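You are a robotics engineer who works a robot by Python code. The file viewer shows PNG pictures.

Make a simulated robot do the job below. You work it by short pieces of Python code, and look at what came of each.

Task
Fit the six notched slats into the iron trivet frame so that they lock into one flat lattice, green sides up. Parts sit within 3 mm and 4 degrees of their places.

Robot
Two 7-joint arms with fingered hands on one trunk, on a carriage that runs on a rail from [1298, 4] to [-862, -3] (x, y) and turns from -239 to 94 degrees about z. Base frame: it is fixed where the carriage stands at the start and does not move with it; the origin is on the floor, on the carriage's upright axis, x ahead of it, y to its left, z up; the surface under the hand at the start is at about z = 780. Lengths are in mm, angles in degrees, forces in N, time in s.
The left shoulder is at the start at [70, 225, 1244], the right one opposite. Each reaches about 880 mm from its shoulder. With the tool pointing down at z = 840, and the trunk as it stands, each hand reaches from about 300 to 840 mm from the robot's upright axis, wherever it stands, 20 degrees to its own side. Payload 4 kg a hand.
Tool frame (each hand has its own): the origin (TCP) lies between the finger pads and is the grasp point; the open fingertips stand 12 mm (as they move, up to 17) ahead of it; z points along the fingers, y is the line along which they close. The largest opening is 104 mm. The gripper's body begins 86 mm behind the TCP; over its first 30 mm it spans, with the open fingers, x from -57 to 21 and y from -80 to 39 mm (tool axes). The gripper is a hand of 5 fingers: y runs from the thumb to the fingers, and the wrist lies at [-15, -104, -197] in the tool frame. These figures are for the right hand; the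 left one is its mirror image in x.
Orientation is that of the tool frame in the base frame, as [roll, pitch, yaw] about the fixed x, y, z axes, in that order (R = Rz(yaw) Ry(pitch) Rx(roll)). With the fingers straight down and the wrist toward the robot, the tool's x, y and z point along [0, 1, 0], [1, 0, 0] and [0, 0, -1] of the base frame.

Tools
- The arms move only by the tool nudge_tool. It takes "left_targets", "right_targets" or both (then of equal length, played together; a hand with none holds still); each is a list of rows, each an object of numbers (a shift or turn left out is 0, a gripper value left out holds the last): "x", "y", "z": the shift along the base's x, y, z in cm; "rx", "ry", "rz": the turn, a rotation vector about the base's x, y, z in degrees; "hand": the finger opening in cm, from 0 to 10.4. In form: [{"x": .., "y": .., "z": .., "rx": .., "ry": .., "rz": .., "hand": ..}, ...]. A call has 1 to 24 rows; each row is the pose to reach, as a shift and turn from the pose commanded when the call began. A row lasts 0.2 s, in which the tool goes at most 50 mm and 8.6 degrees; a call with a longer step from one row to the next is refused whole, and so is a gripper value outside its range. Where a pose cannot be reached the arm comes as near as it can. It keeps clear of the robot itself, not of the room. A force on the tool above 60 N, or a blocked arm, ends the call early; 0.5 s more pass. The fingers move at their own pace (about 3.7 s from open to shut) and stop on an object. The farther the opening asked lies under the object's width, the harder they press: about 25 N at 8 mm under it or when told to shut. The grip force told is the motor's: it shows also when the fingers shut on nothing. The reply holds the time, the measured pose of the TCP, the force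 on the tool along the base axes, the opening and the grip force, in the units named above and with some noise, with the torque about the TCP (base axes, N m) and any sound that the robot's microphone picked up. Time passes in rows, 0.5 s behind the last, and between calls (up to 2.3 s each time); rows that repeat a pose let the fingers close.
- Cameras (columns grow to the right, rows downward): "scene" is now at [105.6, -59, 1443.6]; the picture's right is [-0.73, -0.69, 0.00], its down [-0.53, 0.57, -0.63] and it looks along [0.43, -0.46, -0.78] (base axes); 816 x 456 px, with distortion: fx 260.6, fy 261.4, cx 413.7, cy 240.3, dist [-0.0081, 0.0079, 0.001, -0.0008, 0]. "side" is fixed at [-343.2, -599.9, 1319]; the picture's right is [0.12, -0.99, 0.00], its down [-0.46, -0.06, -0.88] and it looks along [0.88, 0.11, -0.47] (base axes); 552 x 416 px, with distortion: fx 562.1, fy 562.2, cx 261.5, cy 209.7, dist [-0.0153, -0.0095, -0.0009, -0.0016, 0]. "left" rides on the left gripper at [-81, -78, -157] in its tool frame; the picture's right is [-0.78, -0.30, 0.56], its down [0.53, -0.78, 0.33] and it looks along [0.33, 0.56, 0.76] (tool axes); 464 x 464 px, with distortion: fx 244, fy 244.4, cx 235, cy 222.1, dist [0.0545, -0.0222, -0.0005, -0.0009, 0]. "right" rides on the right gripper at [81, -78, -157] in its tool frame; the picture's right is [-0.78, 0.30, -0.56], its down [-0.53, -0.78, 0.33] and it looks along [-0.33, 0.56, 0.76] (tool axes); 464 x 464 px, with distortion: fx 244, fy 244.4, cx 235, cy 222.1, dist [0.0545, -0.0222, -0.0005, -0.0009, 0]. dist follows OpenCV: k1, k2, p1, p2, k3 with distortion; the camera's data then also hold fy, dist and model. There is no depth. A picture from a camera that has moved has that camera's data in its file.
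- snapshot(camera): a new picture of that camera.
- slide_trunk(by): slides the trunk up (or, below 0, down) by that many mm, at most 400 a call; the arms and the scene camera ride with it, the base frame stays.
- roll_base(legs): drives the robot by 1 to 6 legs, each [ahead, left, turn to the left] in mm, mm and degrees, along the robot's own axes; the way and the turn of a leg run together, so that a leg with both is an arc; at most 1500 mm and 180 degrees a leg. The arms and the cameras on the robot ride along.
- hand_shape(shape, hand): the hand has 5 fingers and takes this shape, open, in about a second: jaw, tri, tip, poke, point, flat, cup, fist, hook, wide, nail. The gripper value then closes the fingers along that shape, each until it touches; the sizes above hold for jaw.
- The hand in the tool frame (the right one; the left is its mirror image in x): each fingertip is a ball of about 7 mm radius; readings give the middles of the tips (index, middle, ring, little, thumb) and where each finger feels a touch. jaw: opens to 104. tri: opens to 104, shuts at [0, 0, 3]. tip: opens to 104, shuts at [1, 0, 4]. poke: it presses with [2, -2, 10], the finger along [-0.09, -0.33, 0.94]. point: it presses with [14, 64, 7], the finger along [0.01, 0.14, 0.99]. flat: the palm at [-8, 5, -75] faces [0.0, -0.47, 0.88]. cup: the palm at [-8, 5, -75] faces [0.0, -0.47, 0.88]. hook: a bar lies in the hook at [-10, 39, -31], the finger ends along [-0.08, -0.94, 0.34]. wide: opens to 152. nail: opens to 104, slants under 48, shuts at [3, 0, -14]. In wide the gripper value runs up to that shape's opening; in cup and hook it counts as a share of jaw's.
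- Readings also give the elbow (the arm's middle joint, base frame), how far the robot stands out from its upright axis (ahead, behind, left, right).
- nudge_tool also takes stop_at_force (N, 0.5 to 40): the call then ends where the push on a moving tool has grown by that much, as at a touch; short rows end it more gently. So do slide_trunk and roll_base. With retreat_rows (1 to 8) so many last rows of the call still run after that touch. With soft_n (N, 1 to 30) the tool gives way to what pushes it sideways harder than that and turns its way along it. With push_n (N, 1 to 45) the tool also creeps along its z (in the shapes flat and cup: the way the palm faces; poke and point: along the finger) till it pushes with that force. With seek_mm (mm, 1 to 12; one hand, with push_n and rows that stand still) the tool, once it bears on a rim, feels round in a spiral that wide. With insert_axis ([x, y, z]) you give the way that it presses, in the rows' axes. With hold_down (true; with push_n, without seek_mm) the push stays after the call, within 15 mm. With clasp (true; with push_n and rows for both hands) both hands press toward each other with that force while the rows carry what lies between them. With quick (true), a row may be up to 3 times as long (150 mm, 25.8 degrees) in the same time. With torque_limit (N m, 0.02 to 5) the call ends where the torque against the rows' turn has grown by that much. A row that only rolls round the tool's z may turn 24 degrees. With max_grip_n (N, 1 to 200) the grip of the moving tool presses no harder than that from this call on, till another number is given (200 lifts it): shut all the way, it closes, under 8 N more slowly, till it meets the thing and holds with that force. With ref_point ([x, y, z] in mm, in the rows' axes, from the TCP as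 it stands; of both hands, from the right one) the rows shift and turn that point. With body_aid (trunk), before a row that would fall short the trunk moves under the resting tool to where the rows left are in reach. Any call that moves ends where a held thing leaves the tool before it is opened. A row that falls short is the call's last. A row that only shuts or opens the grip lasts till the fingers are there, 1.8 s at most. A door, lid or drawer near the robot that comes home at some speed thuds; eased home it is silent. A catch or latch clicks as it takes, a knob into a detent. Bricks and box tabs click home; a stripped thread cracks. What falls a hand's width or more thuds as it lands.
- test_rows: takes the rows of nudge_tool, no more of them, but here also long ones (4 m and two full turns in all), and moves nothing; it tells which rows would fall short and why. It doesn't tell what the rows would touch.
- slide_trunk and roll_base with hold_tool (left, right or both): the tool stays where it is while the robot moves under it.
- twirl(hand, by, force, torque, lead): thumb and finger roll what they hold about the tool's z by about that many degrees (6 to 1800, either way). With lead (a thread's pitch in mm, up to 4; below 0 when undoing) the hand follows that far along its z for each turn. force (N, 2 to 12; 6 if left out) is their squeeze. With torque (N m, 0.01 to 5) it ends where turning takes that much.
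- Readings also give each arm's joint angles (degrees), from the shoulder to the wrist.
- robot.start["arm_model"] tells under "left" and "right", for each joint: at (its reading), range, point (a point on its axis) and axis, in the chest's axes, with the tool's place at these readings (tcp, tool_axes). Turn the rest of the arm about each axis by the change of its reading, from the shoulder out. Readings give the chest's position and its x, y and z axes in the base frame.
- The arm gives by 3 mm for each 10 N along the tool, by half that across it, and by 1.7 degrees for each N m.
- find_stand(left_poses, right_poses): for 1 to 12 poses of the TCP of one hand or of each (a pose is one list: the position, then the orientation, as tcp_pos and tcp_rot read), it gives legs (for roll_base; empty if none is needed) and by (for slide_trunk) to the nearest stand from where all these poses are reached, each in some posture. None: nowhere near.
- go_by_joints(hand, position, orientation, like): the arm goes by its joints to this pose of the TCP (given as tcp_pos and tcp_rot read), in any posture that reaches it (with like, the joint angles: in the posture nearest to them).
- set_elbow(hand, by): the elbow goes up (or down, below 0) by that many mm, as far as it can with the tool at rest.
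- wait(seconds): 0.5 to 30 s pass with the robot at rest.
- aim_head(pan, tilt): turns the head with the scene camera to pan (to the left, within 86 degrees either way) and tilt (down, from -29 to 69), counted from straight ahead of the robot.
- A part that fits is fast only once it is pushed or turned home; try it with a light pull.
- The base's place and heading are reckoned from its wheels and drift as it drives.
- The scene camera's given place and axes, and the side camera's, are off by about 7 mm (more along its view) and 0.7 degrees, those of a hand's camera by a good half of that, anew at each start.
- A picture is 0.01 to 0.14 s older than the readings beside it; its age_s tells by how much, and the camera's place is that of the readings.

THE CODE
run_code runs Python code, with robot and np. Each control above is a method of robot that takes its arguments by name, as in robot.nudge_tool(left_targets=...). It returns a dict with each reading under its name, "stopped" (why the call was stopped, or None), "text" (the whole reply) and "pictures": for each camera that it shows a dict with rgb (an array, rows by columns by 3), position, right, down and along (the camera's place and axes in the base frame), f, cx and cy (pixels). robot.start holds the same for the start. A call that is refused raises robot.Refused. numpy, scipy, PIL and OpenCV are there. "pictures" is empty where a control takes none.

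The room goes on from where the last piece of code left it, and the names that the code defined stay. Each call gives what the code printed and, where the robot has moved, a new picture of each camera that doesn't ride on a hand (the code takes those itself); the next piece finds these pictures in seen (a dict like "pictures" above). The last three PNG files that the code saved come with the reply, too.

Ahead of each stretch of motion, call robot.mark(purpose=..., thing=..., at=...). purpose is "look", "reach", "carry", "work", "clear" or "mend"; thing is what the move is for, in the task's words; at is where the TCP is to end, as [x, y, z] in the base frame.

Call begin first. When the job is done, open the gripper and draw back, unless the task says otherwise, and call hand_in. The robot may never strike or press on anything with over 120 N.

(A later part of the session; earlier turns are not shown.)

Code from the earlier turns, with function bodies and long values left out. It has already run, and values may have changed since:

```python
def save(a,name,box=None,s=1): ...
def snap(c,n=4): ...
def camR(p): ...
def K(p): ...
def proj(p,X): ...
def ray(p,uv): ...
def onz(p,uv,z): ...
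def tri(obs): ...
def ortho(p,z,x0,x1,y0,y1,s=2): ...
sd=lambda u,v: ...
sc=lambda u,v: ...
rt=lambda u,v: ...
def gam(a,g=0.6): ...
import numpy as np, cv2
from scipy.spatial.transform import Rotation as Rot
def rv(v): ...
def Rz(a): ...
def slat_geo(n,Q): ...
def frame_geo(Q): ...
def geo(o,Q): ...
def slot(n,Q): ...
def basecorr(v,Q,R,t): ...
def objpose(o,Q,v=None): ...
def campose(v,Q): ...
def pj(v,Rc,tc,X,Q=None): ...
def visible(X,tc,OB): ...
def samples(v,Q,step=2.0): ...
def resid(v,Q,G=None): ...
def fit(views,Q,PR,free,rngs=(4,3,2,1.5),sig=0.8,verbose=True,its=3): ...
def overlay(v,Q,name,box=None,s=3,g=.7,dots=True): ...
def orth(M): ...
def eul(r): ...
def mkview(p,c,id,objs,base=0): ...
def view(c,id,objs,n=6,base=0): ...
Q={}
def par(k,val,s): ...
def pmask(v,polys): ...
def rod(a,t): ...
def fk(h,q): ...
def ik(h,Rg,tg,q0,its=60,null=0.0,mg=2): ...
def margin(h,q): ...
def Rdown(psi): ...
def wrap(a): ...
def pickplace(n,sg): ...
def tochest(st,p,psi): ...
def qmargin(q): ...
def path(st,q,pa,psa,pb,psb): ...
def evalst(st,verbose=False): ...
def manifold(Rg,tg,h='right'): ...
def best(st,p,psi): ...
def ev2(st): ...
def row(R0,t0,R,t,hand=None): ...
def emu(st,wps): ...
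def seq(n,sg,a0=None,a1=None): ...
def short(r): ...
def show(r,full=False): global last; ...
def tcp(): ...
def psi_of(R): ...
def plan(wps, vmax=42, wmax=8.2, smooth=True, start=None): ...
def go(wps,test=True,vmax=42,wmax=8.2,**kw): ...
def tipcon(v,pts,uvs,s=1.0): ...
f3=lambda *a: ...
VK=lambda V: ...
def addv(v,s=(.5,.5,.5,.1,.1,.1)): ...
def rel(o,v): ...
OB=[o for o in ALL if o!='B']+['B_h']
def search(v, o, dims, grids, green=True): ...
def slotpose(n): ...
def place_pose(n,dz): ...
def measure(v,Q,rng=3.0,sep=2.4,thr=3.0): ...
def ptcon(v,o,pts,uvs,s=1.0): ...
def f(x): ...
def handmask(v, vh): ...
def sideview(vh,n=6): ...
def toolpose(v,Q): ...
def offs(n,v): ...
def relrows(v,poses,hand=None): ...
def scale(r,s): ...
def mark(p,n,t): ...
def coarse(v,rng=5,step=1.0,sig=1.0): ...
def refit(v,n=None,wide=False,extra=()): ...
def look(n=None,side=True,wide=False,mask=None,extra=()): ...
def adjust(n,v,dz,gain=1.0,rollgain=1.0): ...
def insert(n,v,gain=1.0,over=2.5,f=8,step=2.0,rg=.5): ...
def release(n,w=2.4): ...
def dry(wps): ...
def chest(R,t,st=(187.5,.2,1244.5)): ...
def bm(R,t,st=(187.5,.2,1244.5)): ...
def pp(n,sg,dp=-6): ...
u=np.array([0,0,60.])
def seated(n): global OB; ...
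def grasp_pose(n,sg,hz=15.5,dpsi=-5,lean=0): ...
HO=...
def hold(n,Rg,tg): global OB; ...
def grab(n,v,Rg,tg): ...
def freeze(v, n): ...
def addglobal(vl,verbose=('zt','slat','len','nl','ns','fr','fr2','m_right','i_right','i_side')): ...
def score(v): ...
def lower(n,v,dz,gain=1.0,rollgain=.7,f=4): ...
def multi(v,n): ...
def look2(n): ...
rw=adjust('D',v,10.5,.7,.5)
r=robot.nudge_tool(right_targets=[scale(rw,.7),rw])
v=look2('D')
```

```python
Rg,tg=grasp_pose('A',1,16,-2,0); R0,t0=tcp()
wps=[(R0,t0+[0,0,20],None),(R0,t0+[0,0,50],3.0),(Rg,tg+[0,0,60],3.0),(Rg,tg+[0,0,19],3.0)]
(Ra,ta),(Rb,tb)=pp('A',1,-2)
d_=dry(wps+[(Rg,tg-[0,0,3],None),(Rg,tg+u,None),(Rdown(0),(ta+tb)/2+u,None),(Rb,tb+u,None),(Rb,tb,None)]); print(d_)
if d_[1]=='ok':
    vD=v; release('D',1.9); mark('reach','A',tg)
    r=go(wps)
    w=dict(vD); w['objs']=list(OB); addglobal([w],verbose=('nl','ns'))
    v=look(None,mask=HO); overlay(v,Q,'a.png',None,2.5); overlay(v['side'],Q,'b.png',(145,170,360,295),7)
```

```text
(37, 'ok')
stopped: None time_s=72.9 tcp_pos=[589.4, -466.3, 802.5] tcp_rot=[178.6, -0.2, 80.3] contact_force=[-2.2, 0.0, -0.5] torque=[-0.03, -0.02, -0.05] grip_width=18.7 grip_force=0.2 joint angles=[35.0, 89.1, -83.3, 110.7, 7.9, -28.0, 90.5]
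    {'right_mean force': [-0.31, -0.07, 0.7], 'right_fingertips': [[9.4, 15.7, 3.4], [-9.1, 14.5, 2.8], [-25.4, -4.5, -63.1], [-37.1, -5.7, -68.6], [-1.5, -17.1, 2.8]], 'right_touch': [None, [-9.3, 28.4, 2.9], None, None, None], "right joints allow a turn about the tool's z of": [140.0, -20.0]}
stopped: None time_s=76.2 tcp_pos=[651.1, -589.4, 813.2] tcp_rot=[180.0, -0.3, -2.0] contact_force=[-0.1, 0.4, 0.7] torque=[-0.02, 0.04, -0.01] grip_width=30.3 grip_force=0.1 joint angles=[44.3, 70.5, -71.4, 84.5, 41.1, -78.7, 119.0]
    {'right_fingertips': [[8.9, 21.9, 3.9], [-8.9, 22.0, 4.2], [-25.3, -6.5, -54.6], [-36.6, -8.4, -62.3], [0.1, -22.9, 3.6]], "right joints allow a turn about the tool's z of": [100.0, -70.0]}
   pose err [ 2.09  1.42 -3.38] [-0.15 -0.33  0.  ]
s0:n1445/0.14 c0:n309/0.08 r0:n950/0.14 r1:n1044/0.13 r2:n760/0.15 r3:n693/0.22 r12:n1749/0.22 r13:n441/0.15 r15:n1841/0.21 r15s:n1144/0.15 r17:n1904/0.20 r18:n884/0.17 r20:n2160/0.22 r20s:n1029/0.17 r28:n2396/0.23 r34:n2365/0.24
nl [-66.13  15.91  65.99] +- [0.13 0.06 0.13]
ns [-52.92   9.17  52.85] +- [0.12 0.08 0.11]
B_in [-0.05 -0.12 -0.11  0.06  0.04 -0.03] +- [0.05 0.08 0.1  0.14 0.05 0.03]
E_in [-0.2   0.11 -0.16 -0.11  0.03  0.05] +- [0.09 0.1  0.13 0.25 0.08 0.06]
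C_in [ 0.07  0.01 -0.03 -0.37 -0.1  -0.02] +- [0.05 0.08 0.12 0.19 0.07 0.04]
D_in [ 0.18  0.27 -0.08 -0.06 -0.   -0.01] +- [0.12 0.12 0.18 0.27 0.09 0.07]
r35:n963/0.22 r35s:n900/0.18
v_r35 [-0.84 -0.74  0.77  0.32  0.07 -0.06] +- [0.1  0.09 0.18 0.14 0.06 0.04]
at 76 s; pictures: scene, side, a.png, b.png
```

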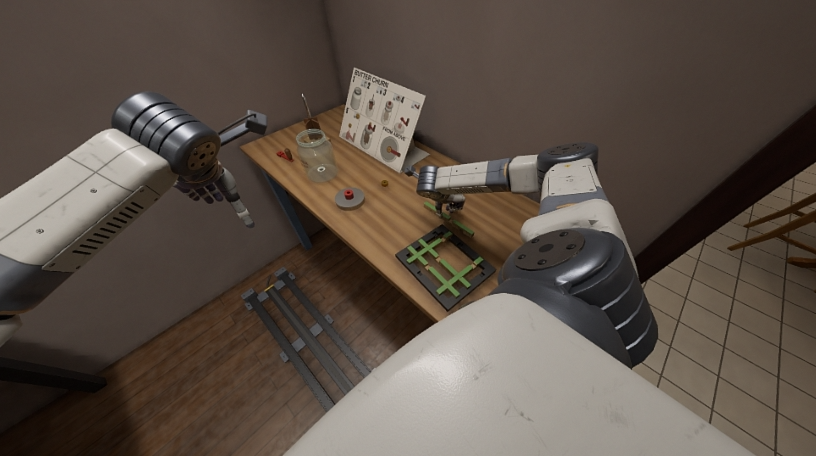

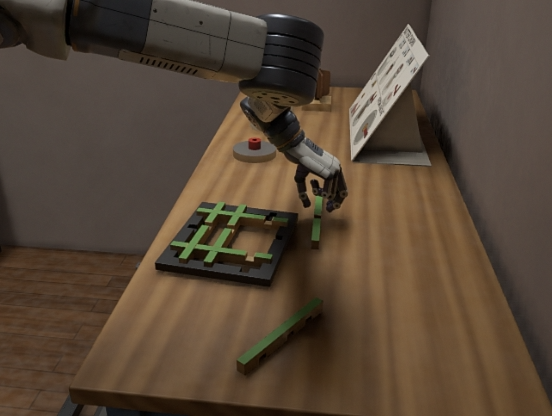

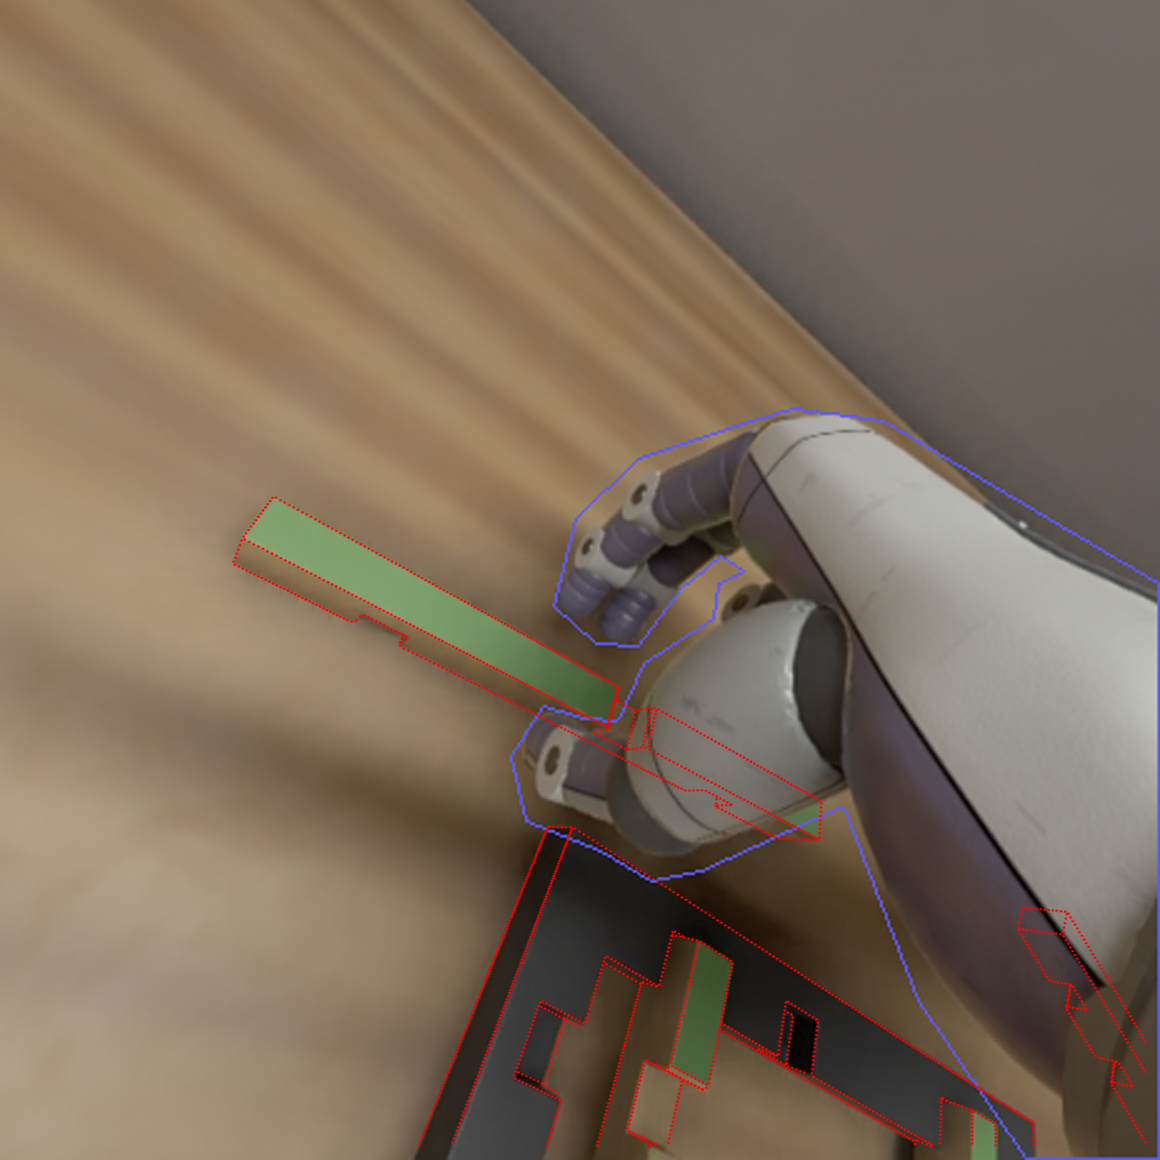

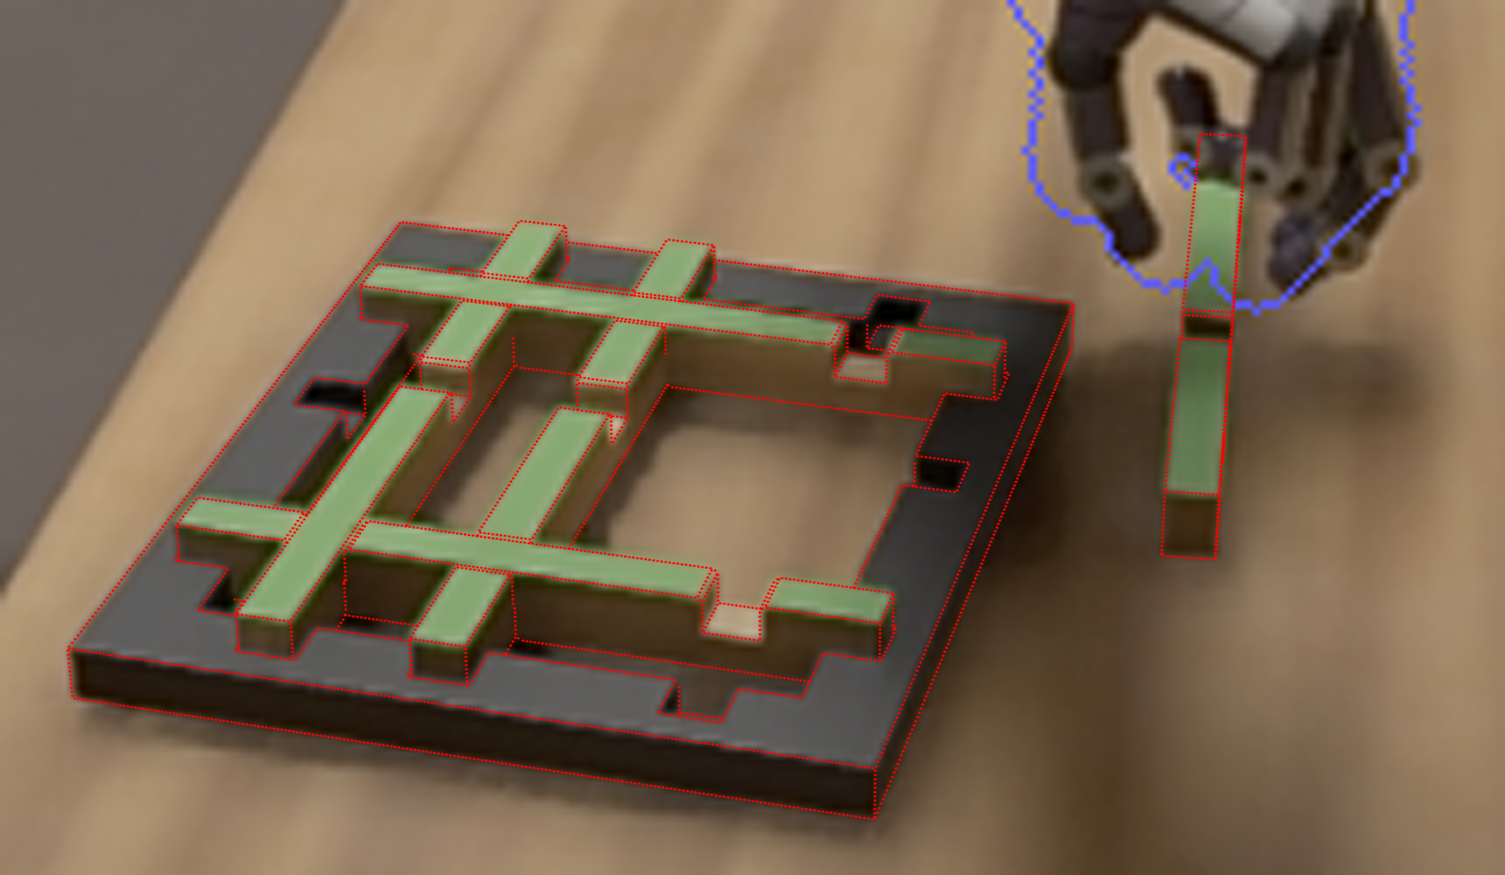

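```python
def grab(n,v,Rg,tg,w=2.6):
    rw=relrows(v,[(Rg,tg)])[0]; a=scale(rw,1); a['z']*=.45; b=scale(rw,1); b['z']*=.85
    rows=[dict(a,hand=w),dict(b,hand=w),dict(rw,hand=w),dict(rw,hand=0.0)]
    t=robot.test_rows(right_targets=rows); assert 'right hand would fall short' not in t,t['text']
    r=robot.nudge_tool(right_targets=rows); show(r); hold(n,Rg,tg)
Rg,tg=grasp_pose('A',1,16.5,-2,0)
grab('A',v,Rg,tg)
v=look2('A'); overlay(v,Q,'a.png',(30,120,380,400),3)
Ro,to=objpose('A_h',Q,v); print(to,Rot.from_matrix(Ro).as_euler('xyz',degrees=True))
```

```text
stopped: None time_s=78.7 tcp_pos=[649.2, -590.6, 797.4] tcp_rot=[179.5, 0.0, -2.0] contact_force=[0.0, -0.1, 0.2] torque=[-0.01, -0.02, 0.02] grip_width=10.5 grip_force=11.8 joint angles=[43.0, 69.2, -71.8, 82.6, 40.1, -77.4, 119.5]
    {'right_fingertips': [[8.0, 12.9, 3.7], [-8.7, 12.0, 4.4], [-25.2, -6.9, -61.3], [-36.0, -7.1, -67.2], [0.3, -11.9, 3.4]], 'right_touch': [[7.4, 6.2, 4.7], [-8.8, 6.3, 4.1], None, None, [-0.2, -6.9, 2.9]], "right joints allow a turn about the tool's z of": [90.0, -70.0]}
r36:n948/0.16 r36s:n895/0.17
v_r36 [-0.54 -1.2   0.45  0.16 -0.07  0.06] +- [0.23 0.11 0.37 0.18 0.12 0.06]
A_h [-11.03   0.35  16.46   0.71   0.04   1.65] +- [0.11 0.19 0.37 0.32 0.25 0.13]
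slat-slot: along,across,up [128.5  -85.22  -8.35] roll,pitch,yaw [   0.14    0.58 -174.54] ends [343.73 -74.95  -8.15] [-86.73 -95.49  -8.55]
   true tool [ 648.26 -590.5   798.25]
[ 637.23 -590.56  781.78] [ -0.38   0.11 178.35]
at 79 s; pictures: scene, side, a.png
```

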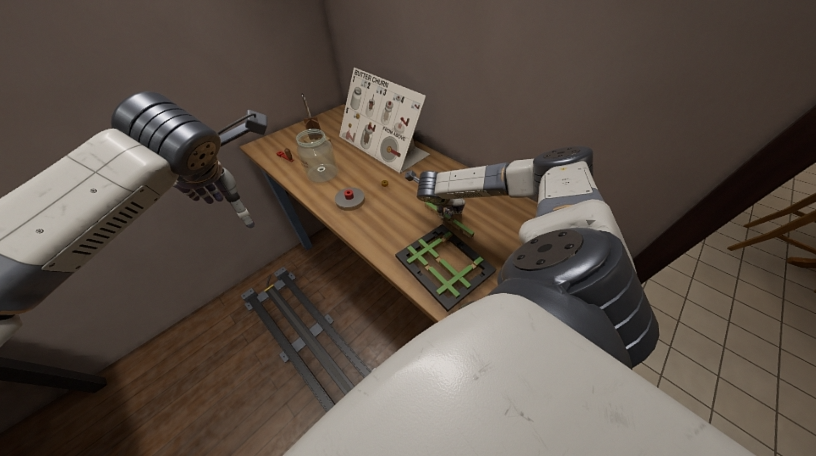

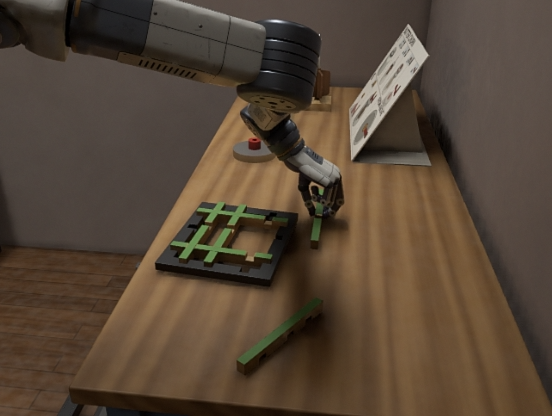

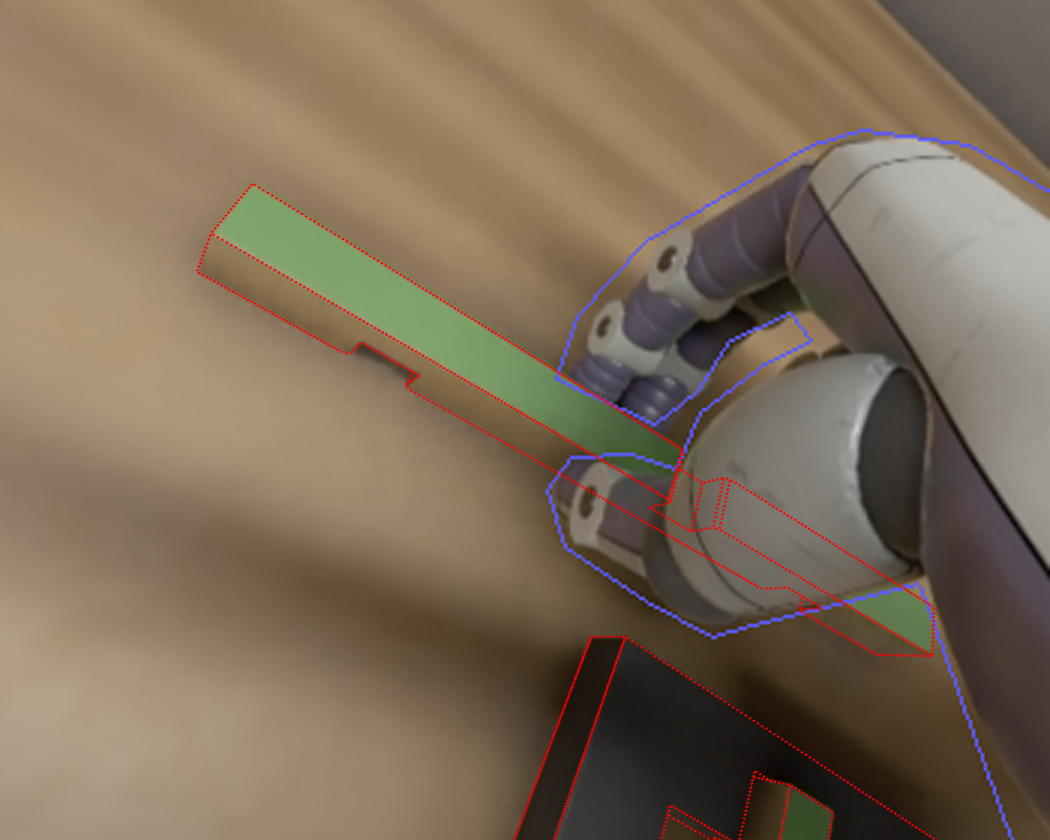

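```python
R0,t0=tcp(); Rp,tp=place_pose('A',29); print(tp,psi_of(Rp)); mark('carry','A',place_pose('A',0)[1])
wps=[(R0,t0+[0,0,65],None),(Rdown(-5),np.r_[((t0+tp)/2)[:2],t0[2]+68],None),(Rp,tp+[0,0,22],None),(Rp,tp,None)]
d_=dry(wps+[(Rp,tp-[0,0,33],None)]); print(d_)
if d_[1]=='ok':
    r=go(wps)
    v=look2('A'); overlay(v,Q,'a.png',None,3); overlay(v['side'],Q,'b.png',(145,170,330,295),7)
```

```text
[ 509.24 -489.21  835.58] 82.54197709977113
(26, 'ok')
stopped: None time_s=85.2 tcp_pos=[509.6, -490.7, 836.8] tcp_rot=[179.5, 0.2, 172.4] contact_force=[0.5, 0.0, 0.0] torque=[0.01, 0.0, 0.03] grip_width=10.6 grip_force=12.1 joint angles=[-55.1, 122.5, -22.7, 90.0, 20.7, 49.7, 21.9]
    {'right_fingertips': [[8.0, 12.9, 3.7], [-8.7, 12.0, 4.4], [-24.7, -4.2, -64.3], [-37.2, -5.2, -70.7], [0.3, -11.9, 3.4]], 'right_touch': [[7.6, 7.7, 3.6], [-8.4, 7.8, 3.4], None, None, [-0.2, -7.0, 3.4]], "right joints allow a turn about the tool's z of": [60.0, -210.0]}
   pose err [-1.33  0.9   1.  ] [-0.25 -0.01 -0.26]
r37:n1795/0.27 r37s:n811/0.17
v_r37 [ 0.27 -1.59  0.22  0.03 -0.29 -0.06] +- [0.08 0.06 0.12 0.06 0.07 0.04]
A_h [-11.4    0.33  16.86   2.16   0.54   1.51] +- [0.1  0.14 0.31 0.27 0.19 0.1 ]
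slat-slot: along,across,up [-0.49 -0.94 29.88] roll,pitch,yaw [-1.61  0.2  -0.18] ends [-0.49 -0.6  30.26] [-0.49 -1.29 29.51]
   true tool [ 508.18 -489.89  836.8 ]
at 85 s; pictures: scene, side, a.png, b.png
```

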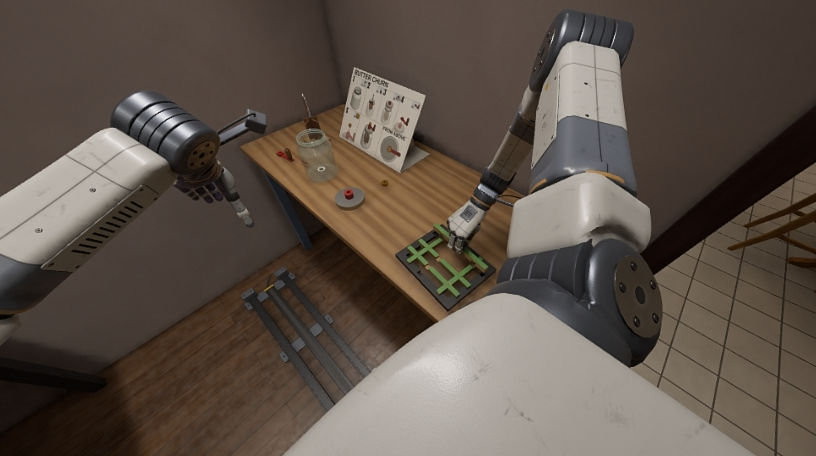

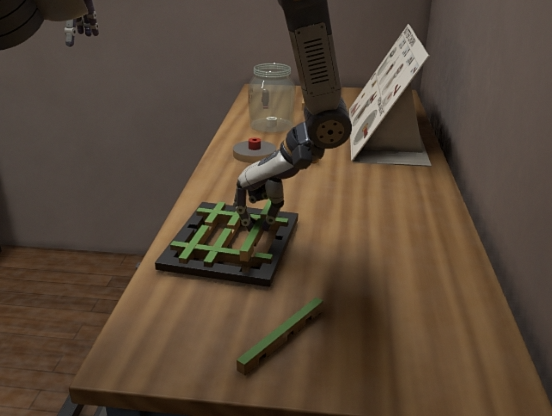

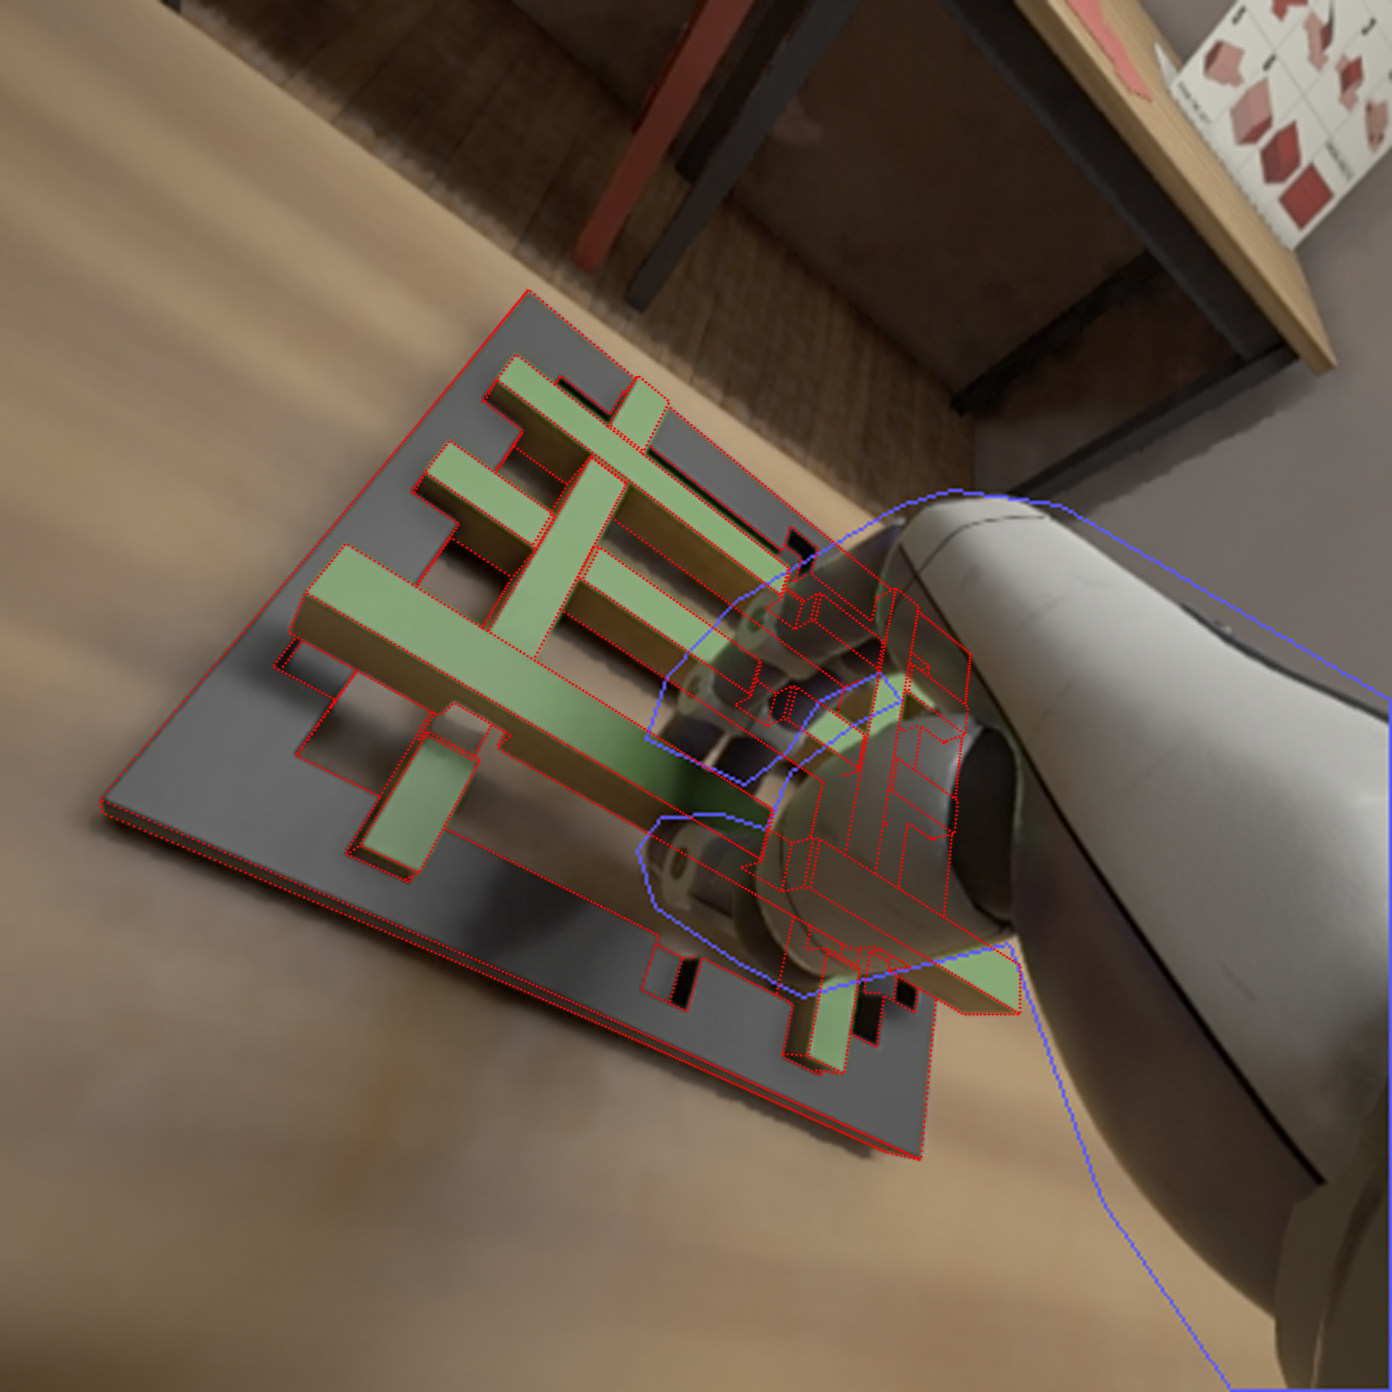

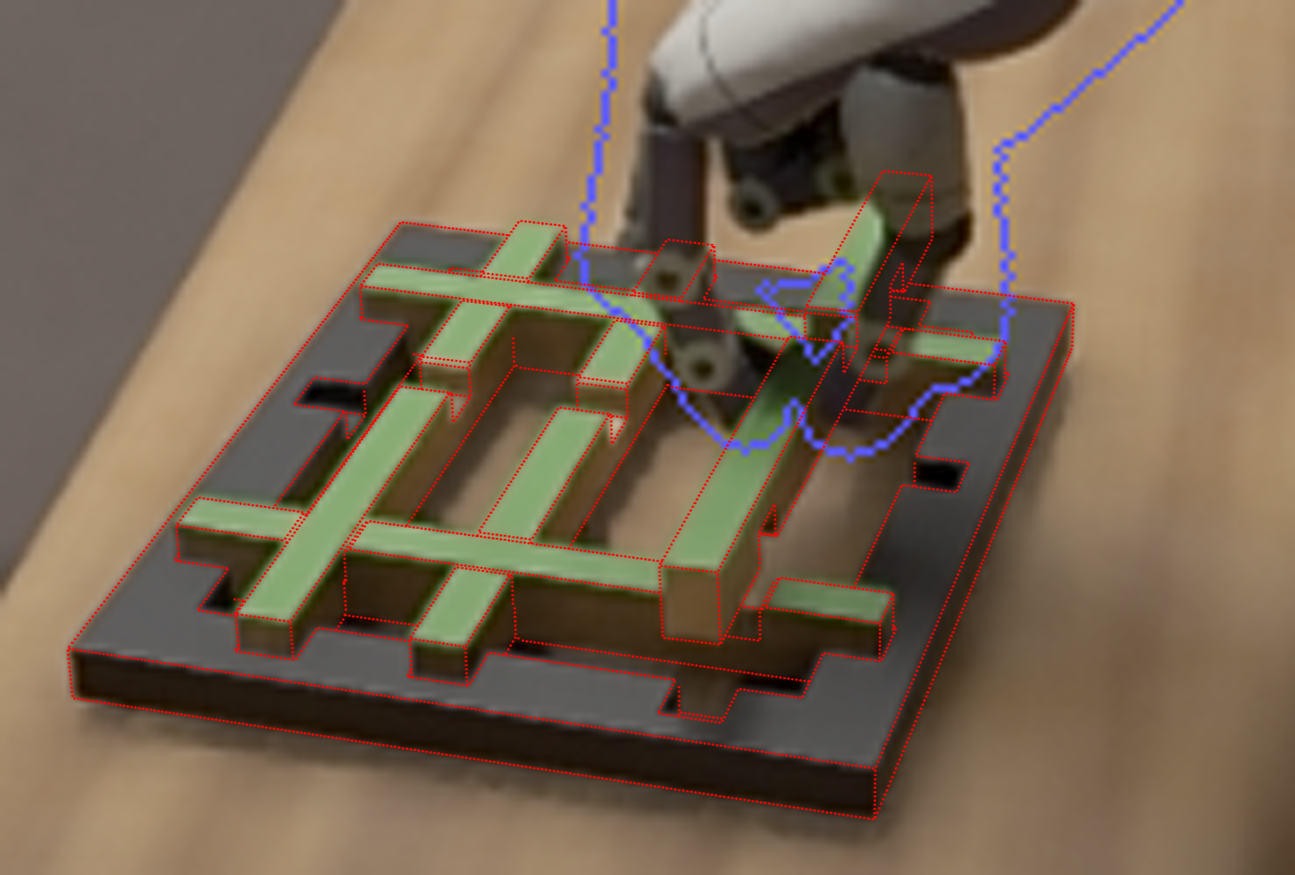

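```python
lower('A',v,11.2,gain=.8,f=5); v=look2('A')
```

```text
slat-slot: along,across,up [-0.49 -0.94 29.88] roll,pitch,yaw [-1.61  0.2  -0.18] ends [-0.49 -0.6  30.26] [-0.49 -1.29 29.51]
slat-slot: along,across,up [-0.49 -0.94 29.88] roll,pitch,yaw [-1.61  0.2  -0.18] ends [-0.49 -0.6  30.26] [-0.49 -1.29 29.51]
  cmd {'x': 0.039, 'y': 0.035, 'z': -0.004, 'rx': 1.101, 'ry': -0.301, 'rz': 0.145}
stopped: None time_s=87.0 tcp_pos=[508.8, -489.6, 817.5] tcp_rot=[178.4, 0.4, 172.3] contact_force=[0.2, 0.6, -0.8] torque=[-0.03, 0.01, -0.03] grip_width=10.6 grip_force=12.4 joint angles=[-59.5, 118.5, -16.6, 87.0, 16.8, 49.5, 23.8]
    {'right_fingertips': [[8.0, 12.9, 3.7], [-8.7, 12.0, 4.4], [-24.7, -4.2, -64.3], [-37.2, -5.2, -70.7], [0.3, -11.9, 3.4]], 'right_touch': [[8.1, 7.0, 4.3], [-9.1, 6.7, 4.3], None, None, [0.8, -6.8, 3.0]], "right joints allow a turn about the tool's z of": [60.0, -30.0]}
r38:n1784/0.33 r38s:n771/0.17
v_r38 [-0.9  -1.09  0.1  -0.03 -0.2  -0.09] +- [0.06 0.06 0.1  0.06 0.07 0.03]
A_h [-11.39   0.23  16.94   2.52   0.51   1.51] +- [0.11 0.24 0.37 0.44 0.24 0.13]
slat-slot: along,across,up [-0.09 -0.31 10.32] roll,pitch,yaw [-0.91 -0.07 -0.19] ends [-0.09  0.05 10.18] [-0.09 -0.66 10.46]
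   true tool [ 508.57 -489.52  817.25]
at 87 s; pictures: scene, side
```

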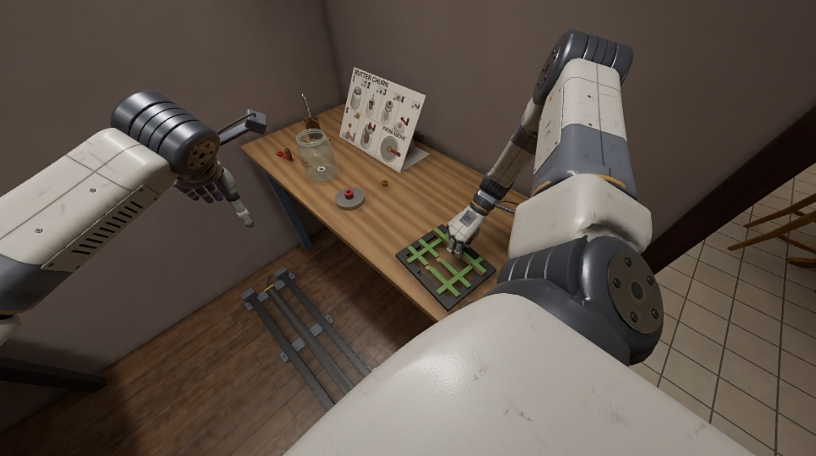

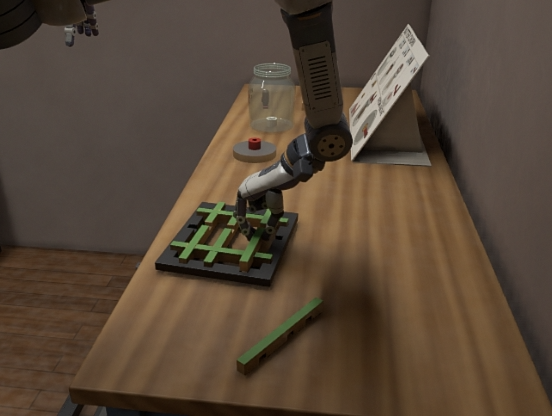

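```python
insert('A',v,gain=.5,rg=0,over=3,f=9); v=look2('A'); overlay(v,Q,'a.png',(0,50,370,440),3.5); overlay(v['side'],Q,'b.png',(145,170,330,295),8,dots=False)
```

```text
slat-slot: along,across,up [-0.09 -0.31 10.32] roll,pitch,yaw [-0.91 -0.07 -0.19] ends [-0.09  0.05 10.18] [-0.09 -0.66 10.46]
stopped: None time_s=88.9 tcp_pos=[509.8, -489.4, 804.9] tcp_rot=[178.3, 0.5, 172.9] contact_force=[-1.0, -0.9, 7.1] torque=[-0.02, 0.0, 0.01] grip_width=10.7 grip_force=12.4 joint angles=[-63.7, 117.9, -12.9, 85.1, 16.5, 49.5, 23.4]
    {'right_fingertips': [[9.0, 11.9, 2.9], [-8.7, 12.0, 4.4], [-24.7, -4.2, -64.3], [-37.2, -5.2, -70.7], [0.3, -11.9, 3.4]], 'right_touch': [[8.3, 6.7, 2.8], [-8.9, 6.9, 4.3], None, None, [-0.3, -6.8, 2.9]], "right joints allow a turn about the tool's z of": [60.0, -10.0]}
r39:n1781/0.31 r39s:n762/0.16
v_r39 [-1.02 -0.51 -0.11 -0.   -0.15 -0.1 ] +- [0.05 0.05 0.09 0.05 0.06 0.03]
A_h [-11.22  -0.02  16.1    1.65   0.49   1.77] +- [0.12 0.2  0.35 0.38 0.23 0.12]
slat-slot: along,across,up [ 0.25  0.07 -0.41] roll,pitch,yaw [-0.01 -0.2   0.06] ends [ 0.25 -0.05 -0.78] [ 0.25  0.18 -0.03]
   true tool [ 509.13 -489.05  805.67]
at 89 s; pictures: scene, side, a.png, b.png
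```

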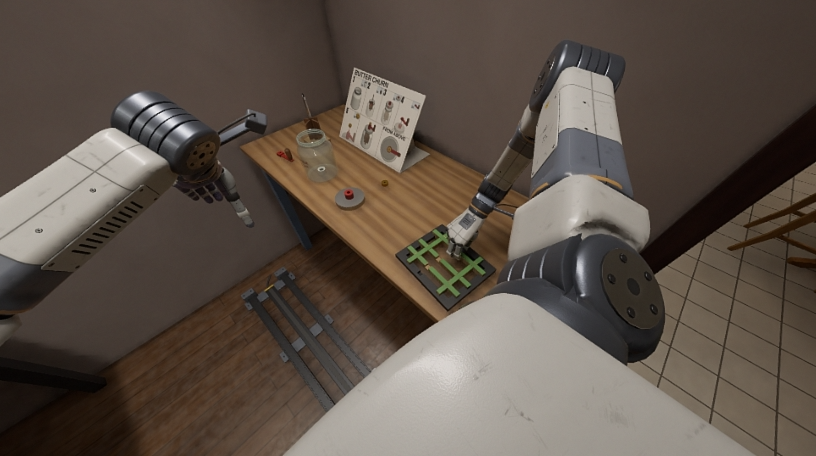

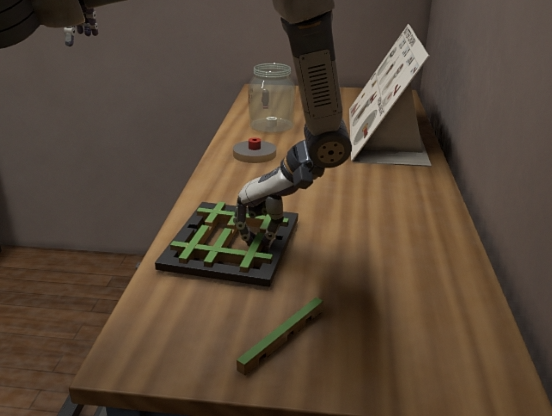

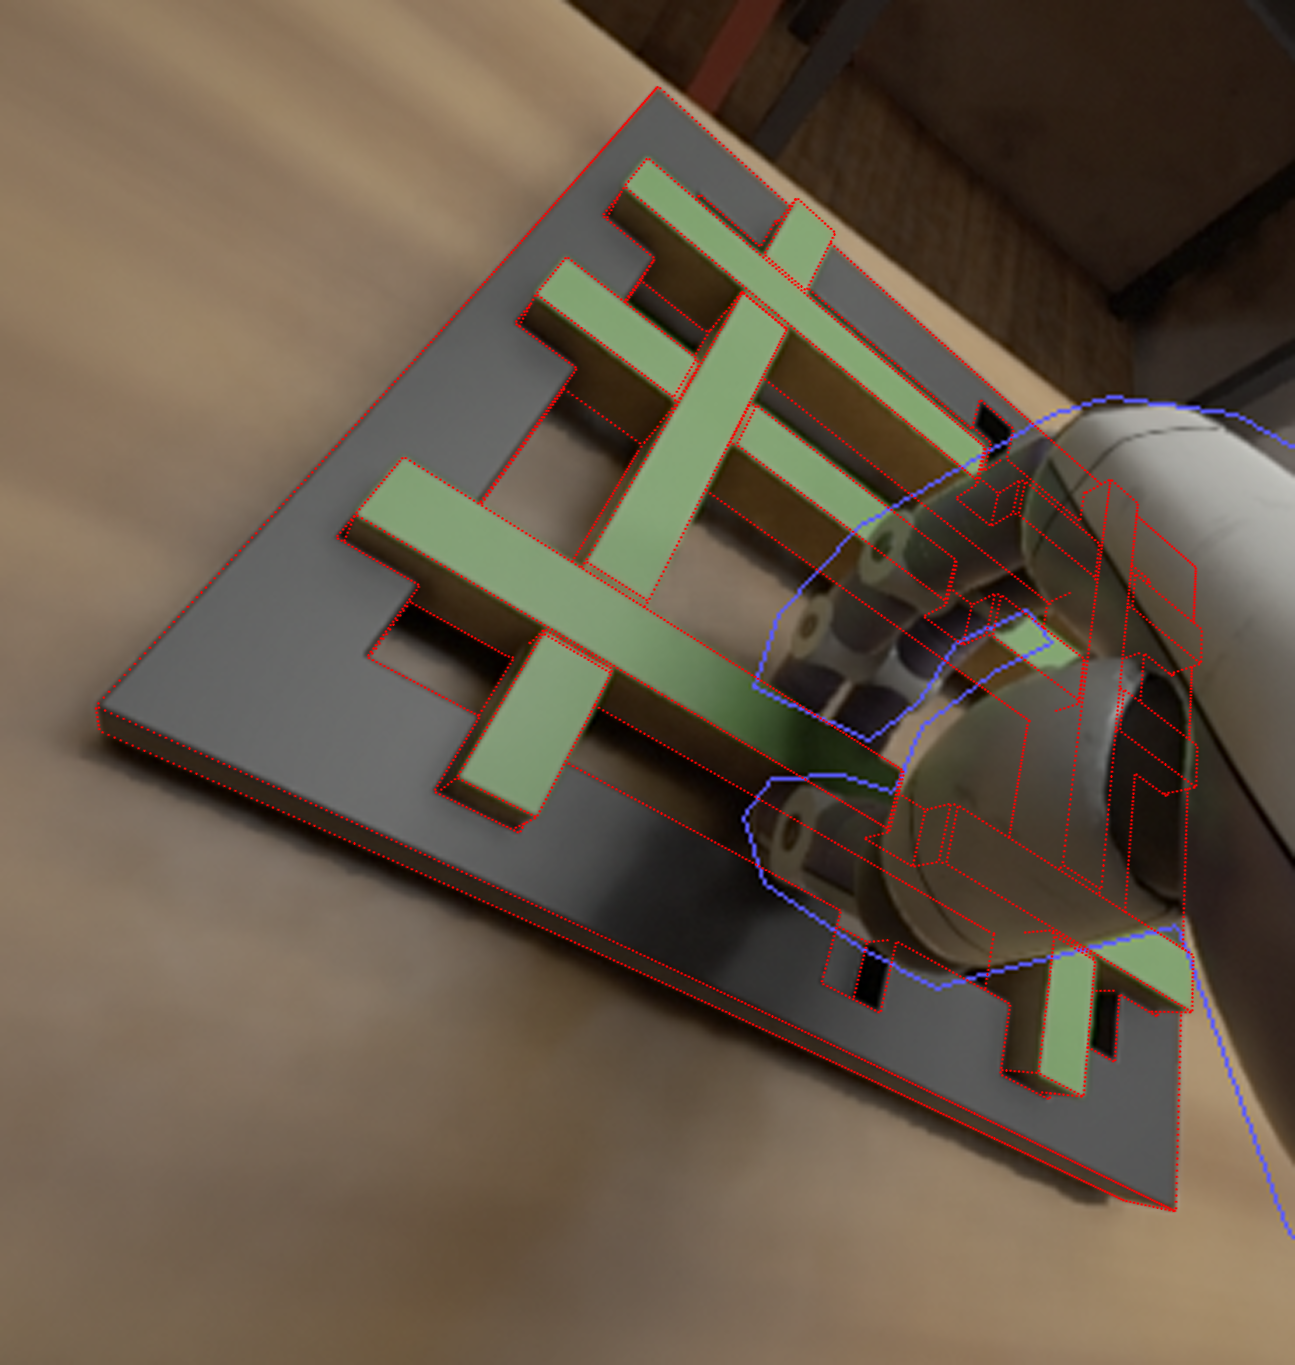

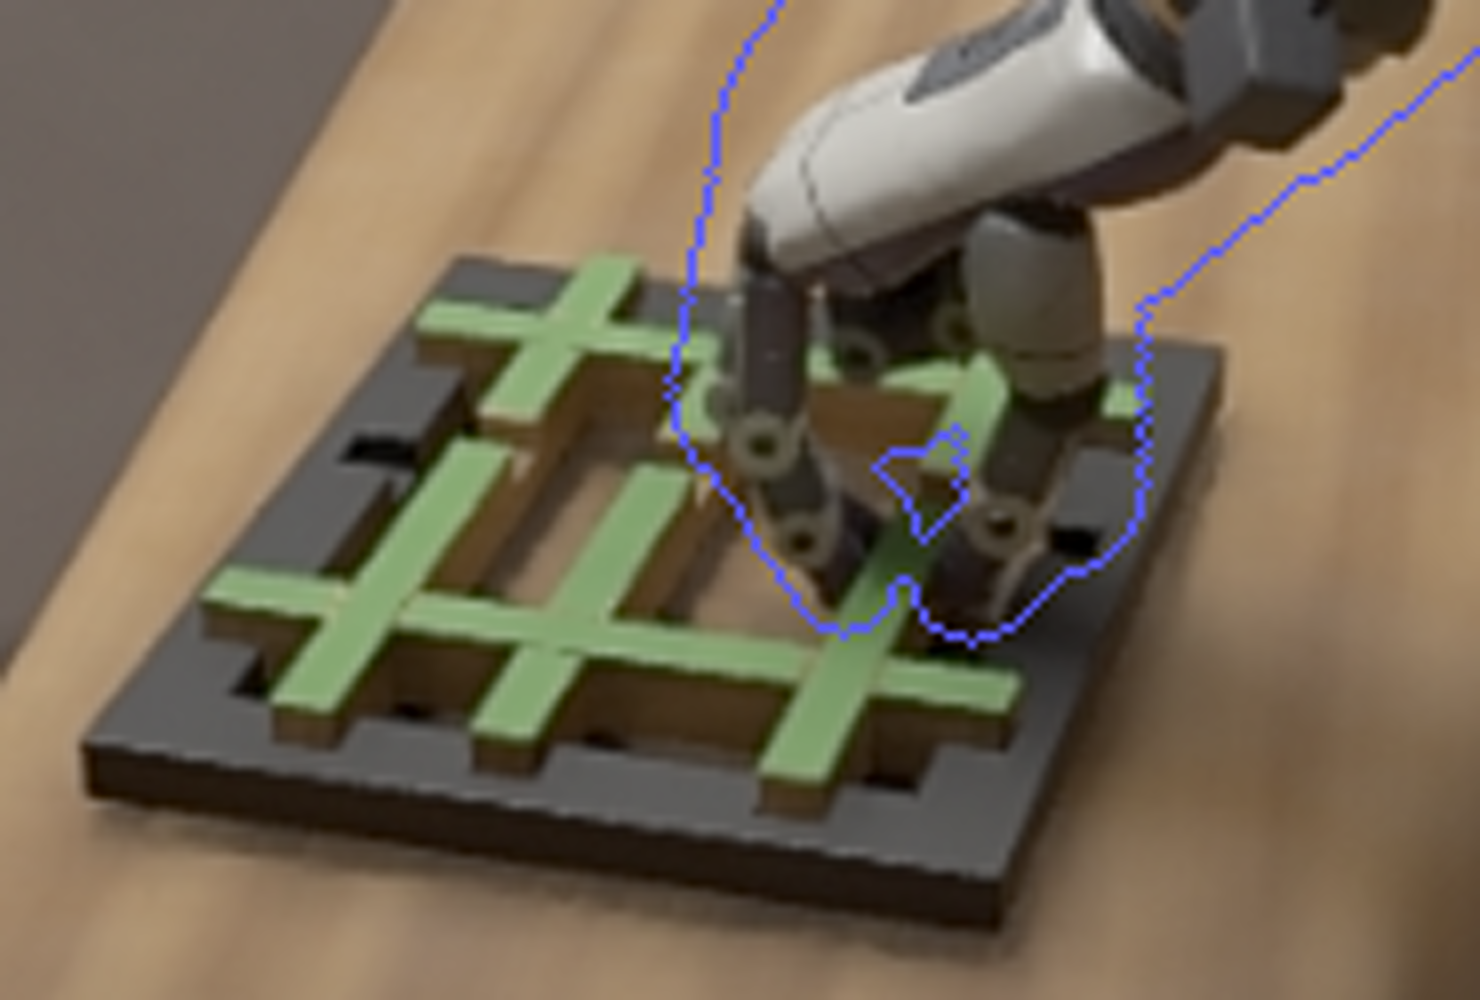

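```python
R0,t0=tcp()
for sg in(1,-1):
    for ln in(0,8,-8):
        (Ra,ta),(Rb,tb)=pp('F',sg,-1); L=rv([0,ln,0]); Ra=Ra@L;Rb=Rb@L
        pre=[(R0,t0+[0,0,50],None)]+([(Rdown(-20),(t0+ta)/2+u,None)] if sg<0 else [])+[(Ra,ta+u,None)]
        print(sg,ln,bm(Ra,ta),bm(Rb,tb)); print('   ',dry(pre+[(Ra,ta-[0,0,3],None)]),dry(pre+[(Ra,ta,None),(Ra,ta+u,None),(Rb,tb+u,None),(Rb,tb-[0,0,3],None)]))
```

```text
1 0 (11, array([  99.,  136., -135.,   93.,  123.,  -62., -118.])) (15, array([  46.,   68.,  -75.,   84.,   91.,  -97., -157.]))
    (10, 'ok') (26, 'row 23, 24 (row 23: joint 1 at its end (1 is at the shoulder); short by 28.0 mm and 0.0 degrees; another posture of the arm reaches the last pose; with body_aid the robot looks for a place from which the rows are in reach)')
1 8 (11, array([ 103.,  133., -136.,   89.,  119.,  -70., -110.])) (23, array([  69.,   65., -106.,   86.,   96.,  -90., -149.]))
    (10, 'ok') (26, 'row 22, 23, 24 (row 22: joint 1 at its end (1 is at the shoulder); short by 5.0 mm and 1.0 degrees; another posture of the arm reaches the last pose; with body_aid the robot looks for a place from which the rows are in reach)')
1 -8 (11, array([  93.,  136., -136.,   95.,  132.,  -53., -130.])) (7, array([  31.,   66.,  -53.,   81.,   90., -102., -165.]))
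    (10, 'ok') (26, 'row 23, 24 (row 23: joint 1 at its end (1 is at the shoulder); short by 28.0 mm and 0.0 degrees; another posture of the arm reaches the last pose; with body_aid the robot looks for a place from which the rows are in reach)')
-1 0 (3, array([  79.,  112., -144.,  125.,   30.,  -75.,  166.])) (28, array([ 22.,  94., -77., 116.,  -4., -27., 101.]))
    (29, 'ok') (45, 'row 12 (row 12: joint 1, 5 at its end (1 is at the shoulder); short by 12.0 mm and 11.0 degrees; another posture of the arm reaches the last pose; with body_aid the robot looks for a place from which the rows are in reach)')
-1 8 (-3, array([  81.,  115., -150.,  127.,   19.,  -74.,  174.])) (32, array([  60.,   95., -114.,  112.,   -5.,  -16.,  104.]))
    (30, 'row 20, 21 (row 20: joint 5 at its end (1 is at the shoulder); short by 2.0 mm and 6.0 degrees; another posture of the arm reaches the last pose; with body_aid the robot looks for a place from which the rows are in reach)') (45, 'row 12, 13, 14 (row 12: joint 1, 5 at its end (1 is at the shoulder); short by 3.0 mm and 3.0 degrees; another posture of the arm reaches the last pose; with body_aid the robot looks for a place from which the rows are in reach)')
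-1 -8 (10, array([  73.,  108., -137.,  122.,   41.,  -75.,  159.])) (25, array([-40.,  96., -18., 119.,  -4., -39., 102.]))
    (30, 'ok') (45, 'row 12, 13, 17, 18, 19, 20, 21, 22 (row 12: joint 1, 5 at its end (1 is at the shoulder); short by 18.0 mm and 17.0 degrees; another posture of the arm reaches the last pose; with body_aid the robot looks for a place from which the rows are in reach)')
at 89 s; pictures: scene, side
```

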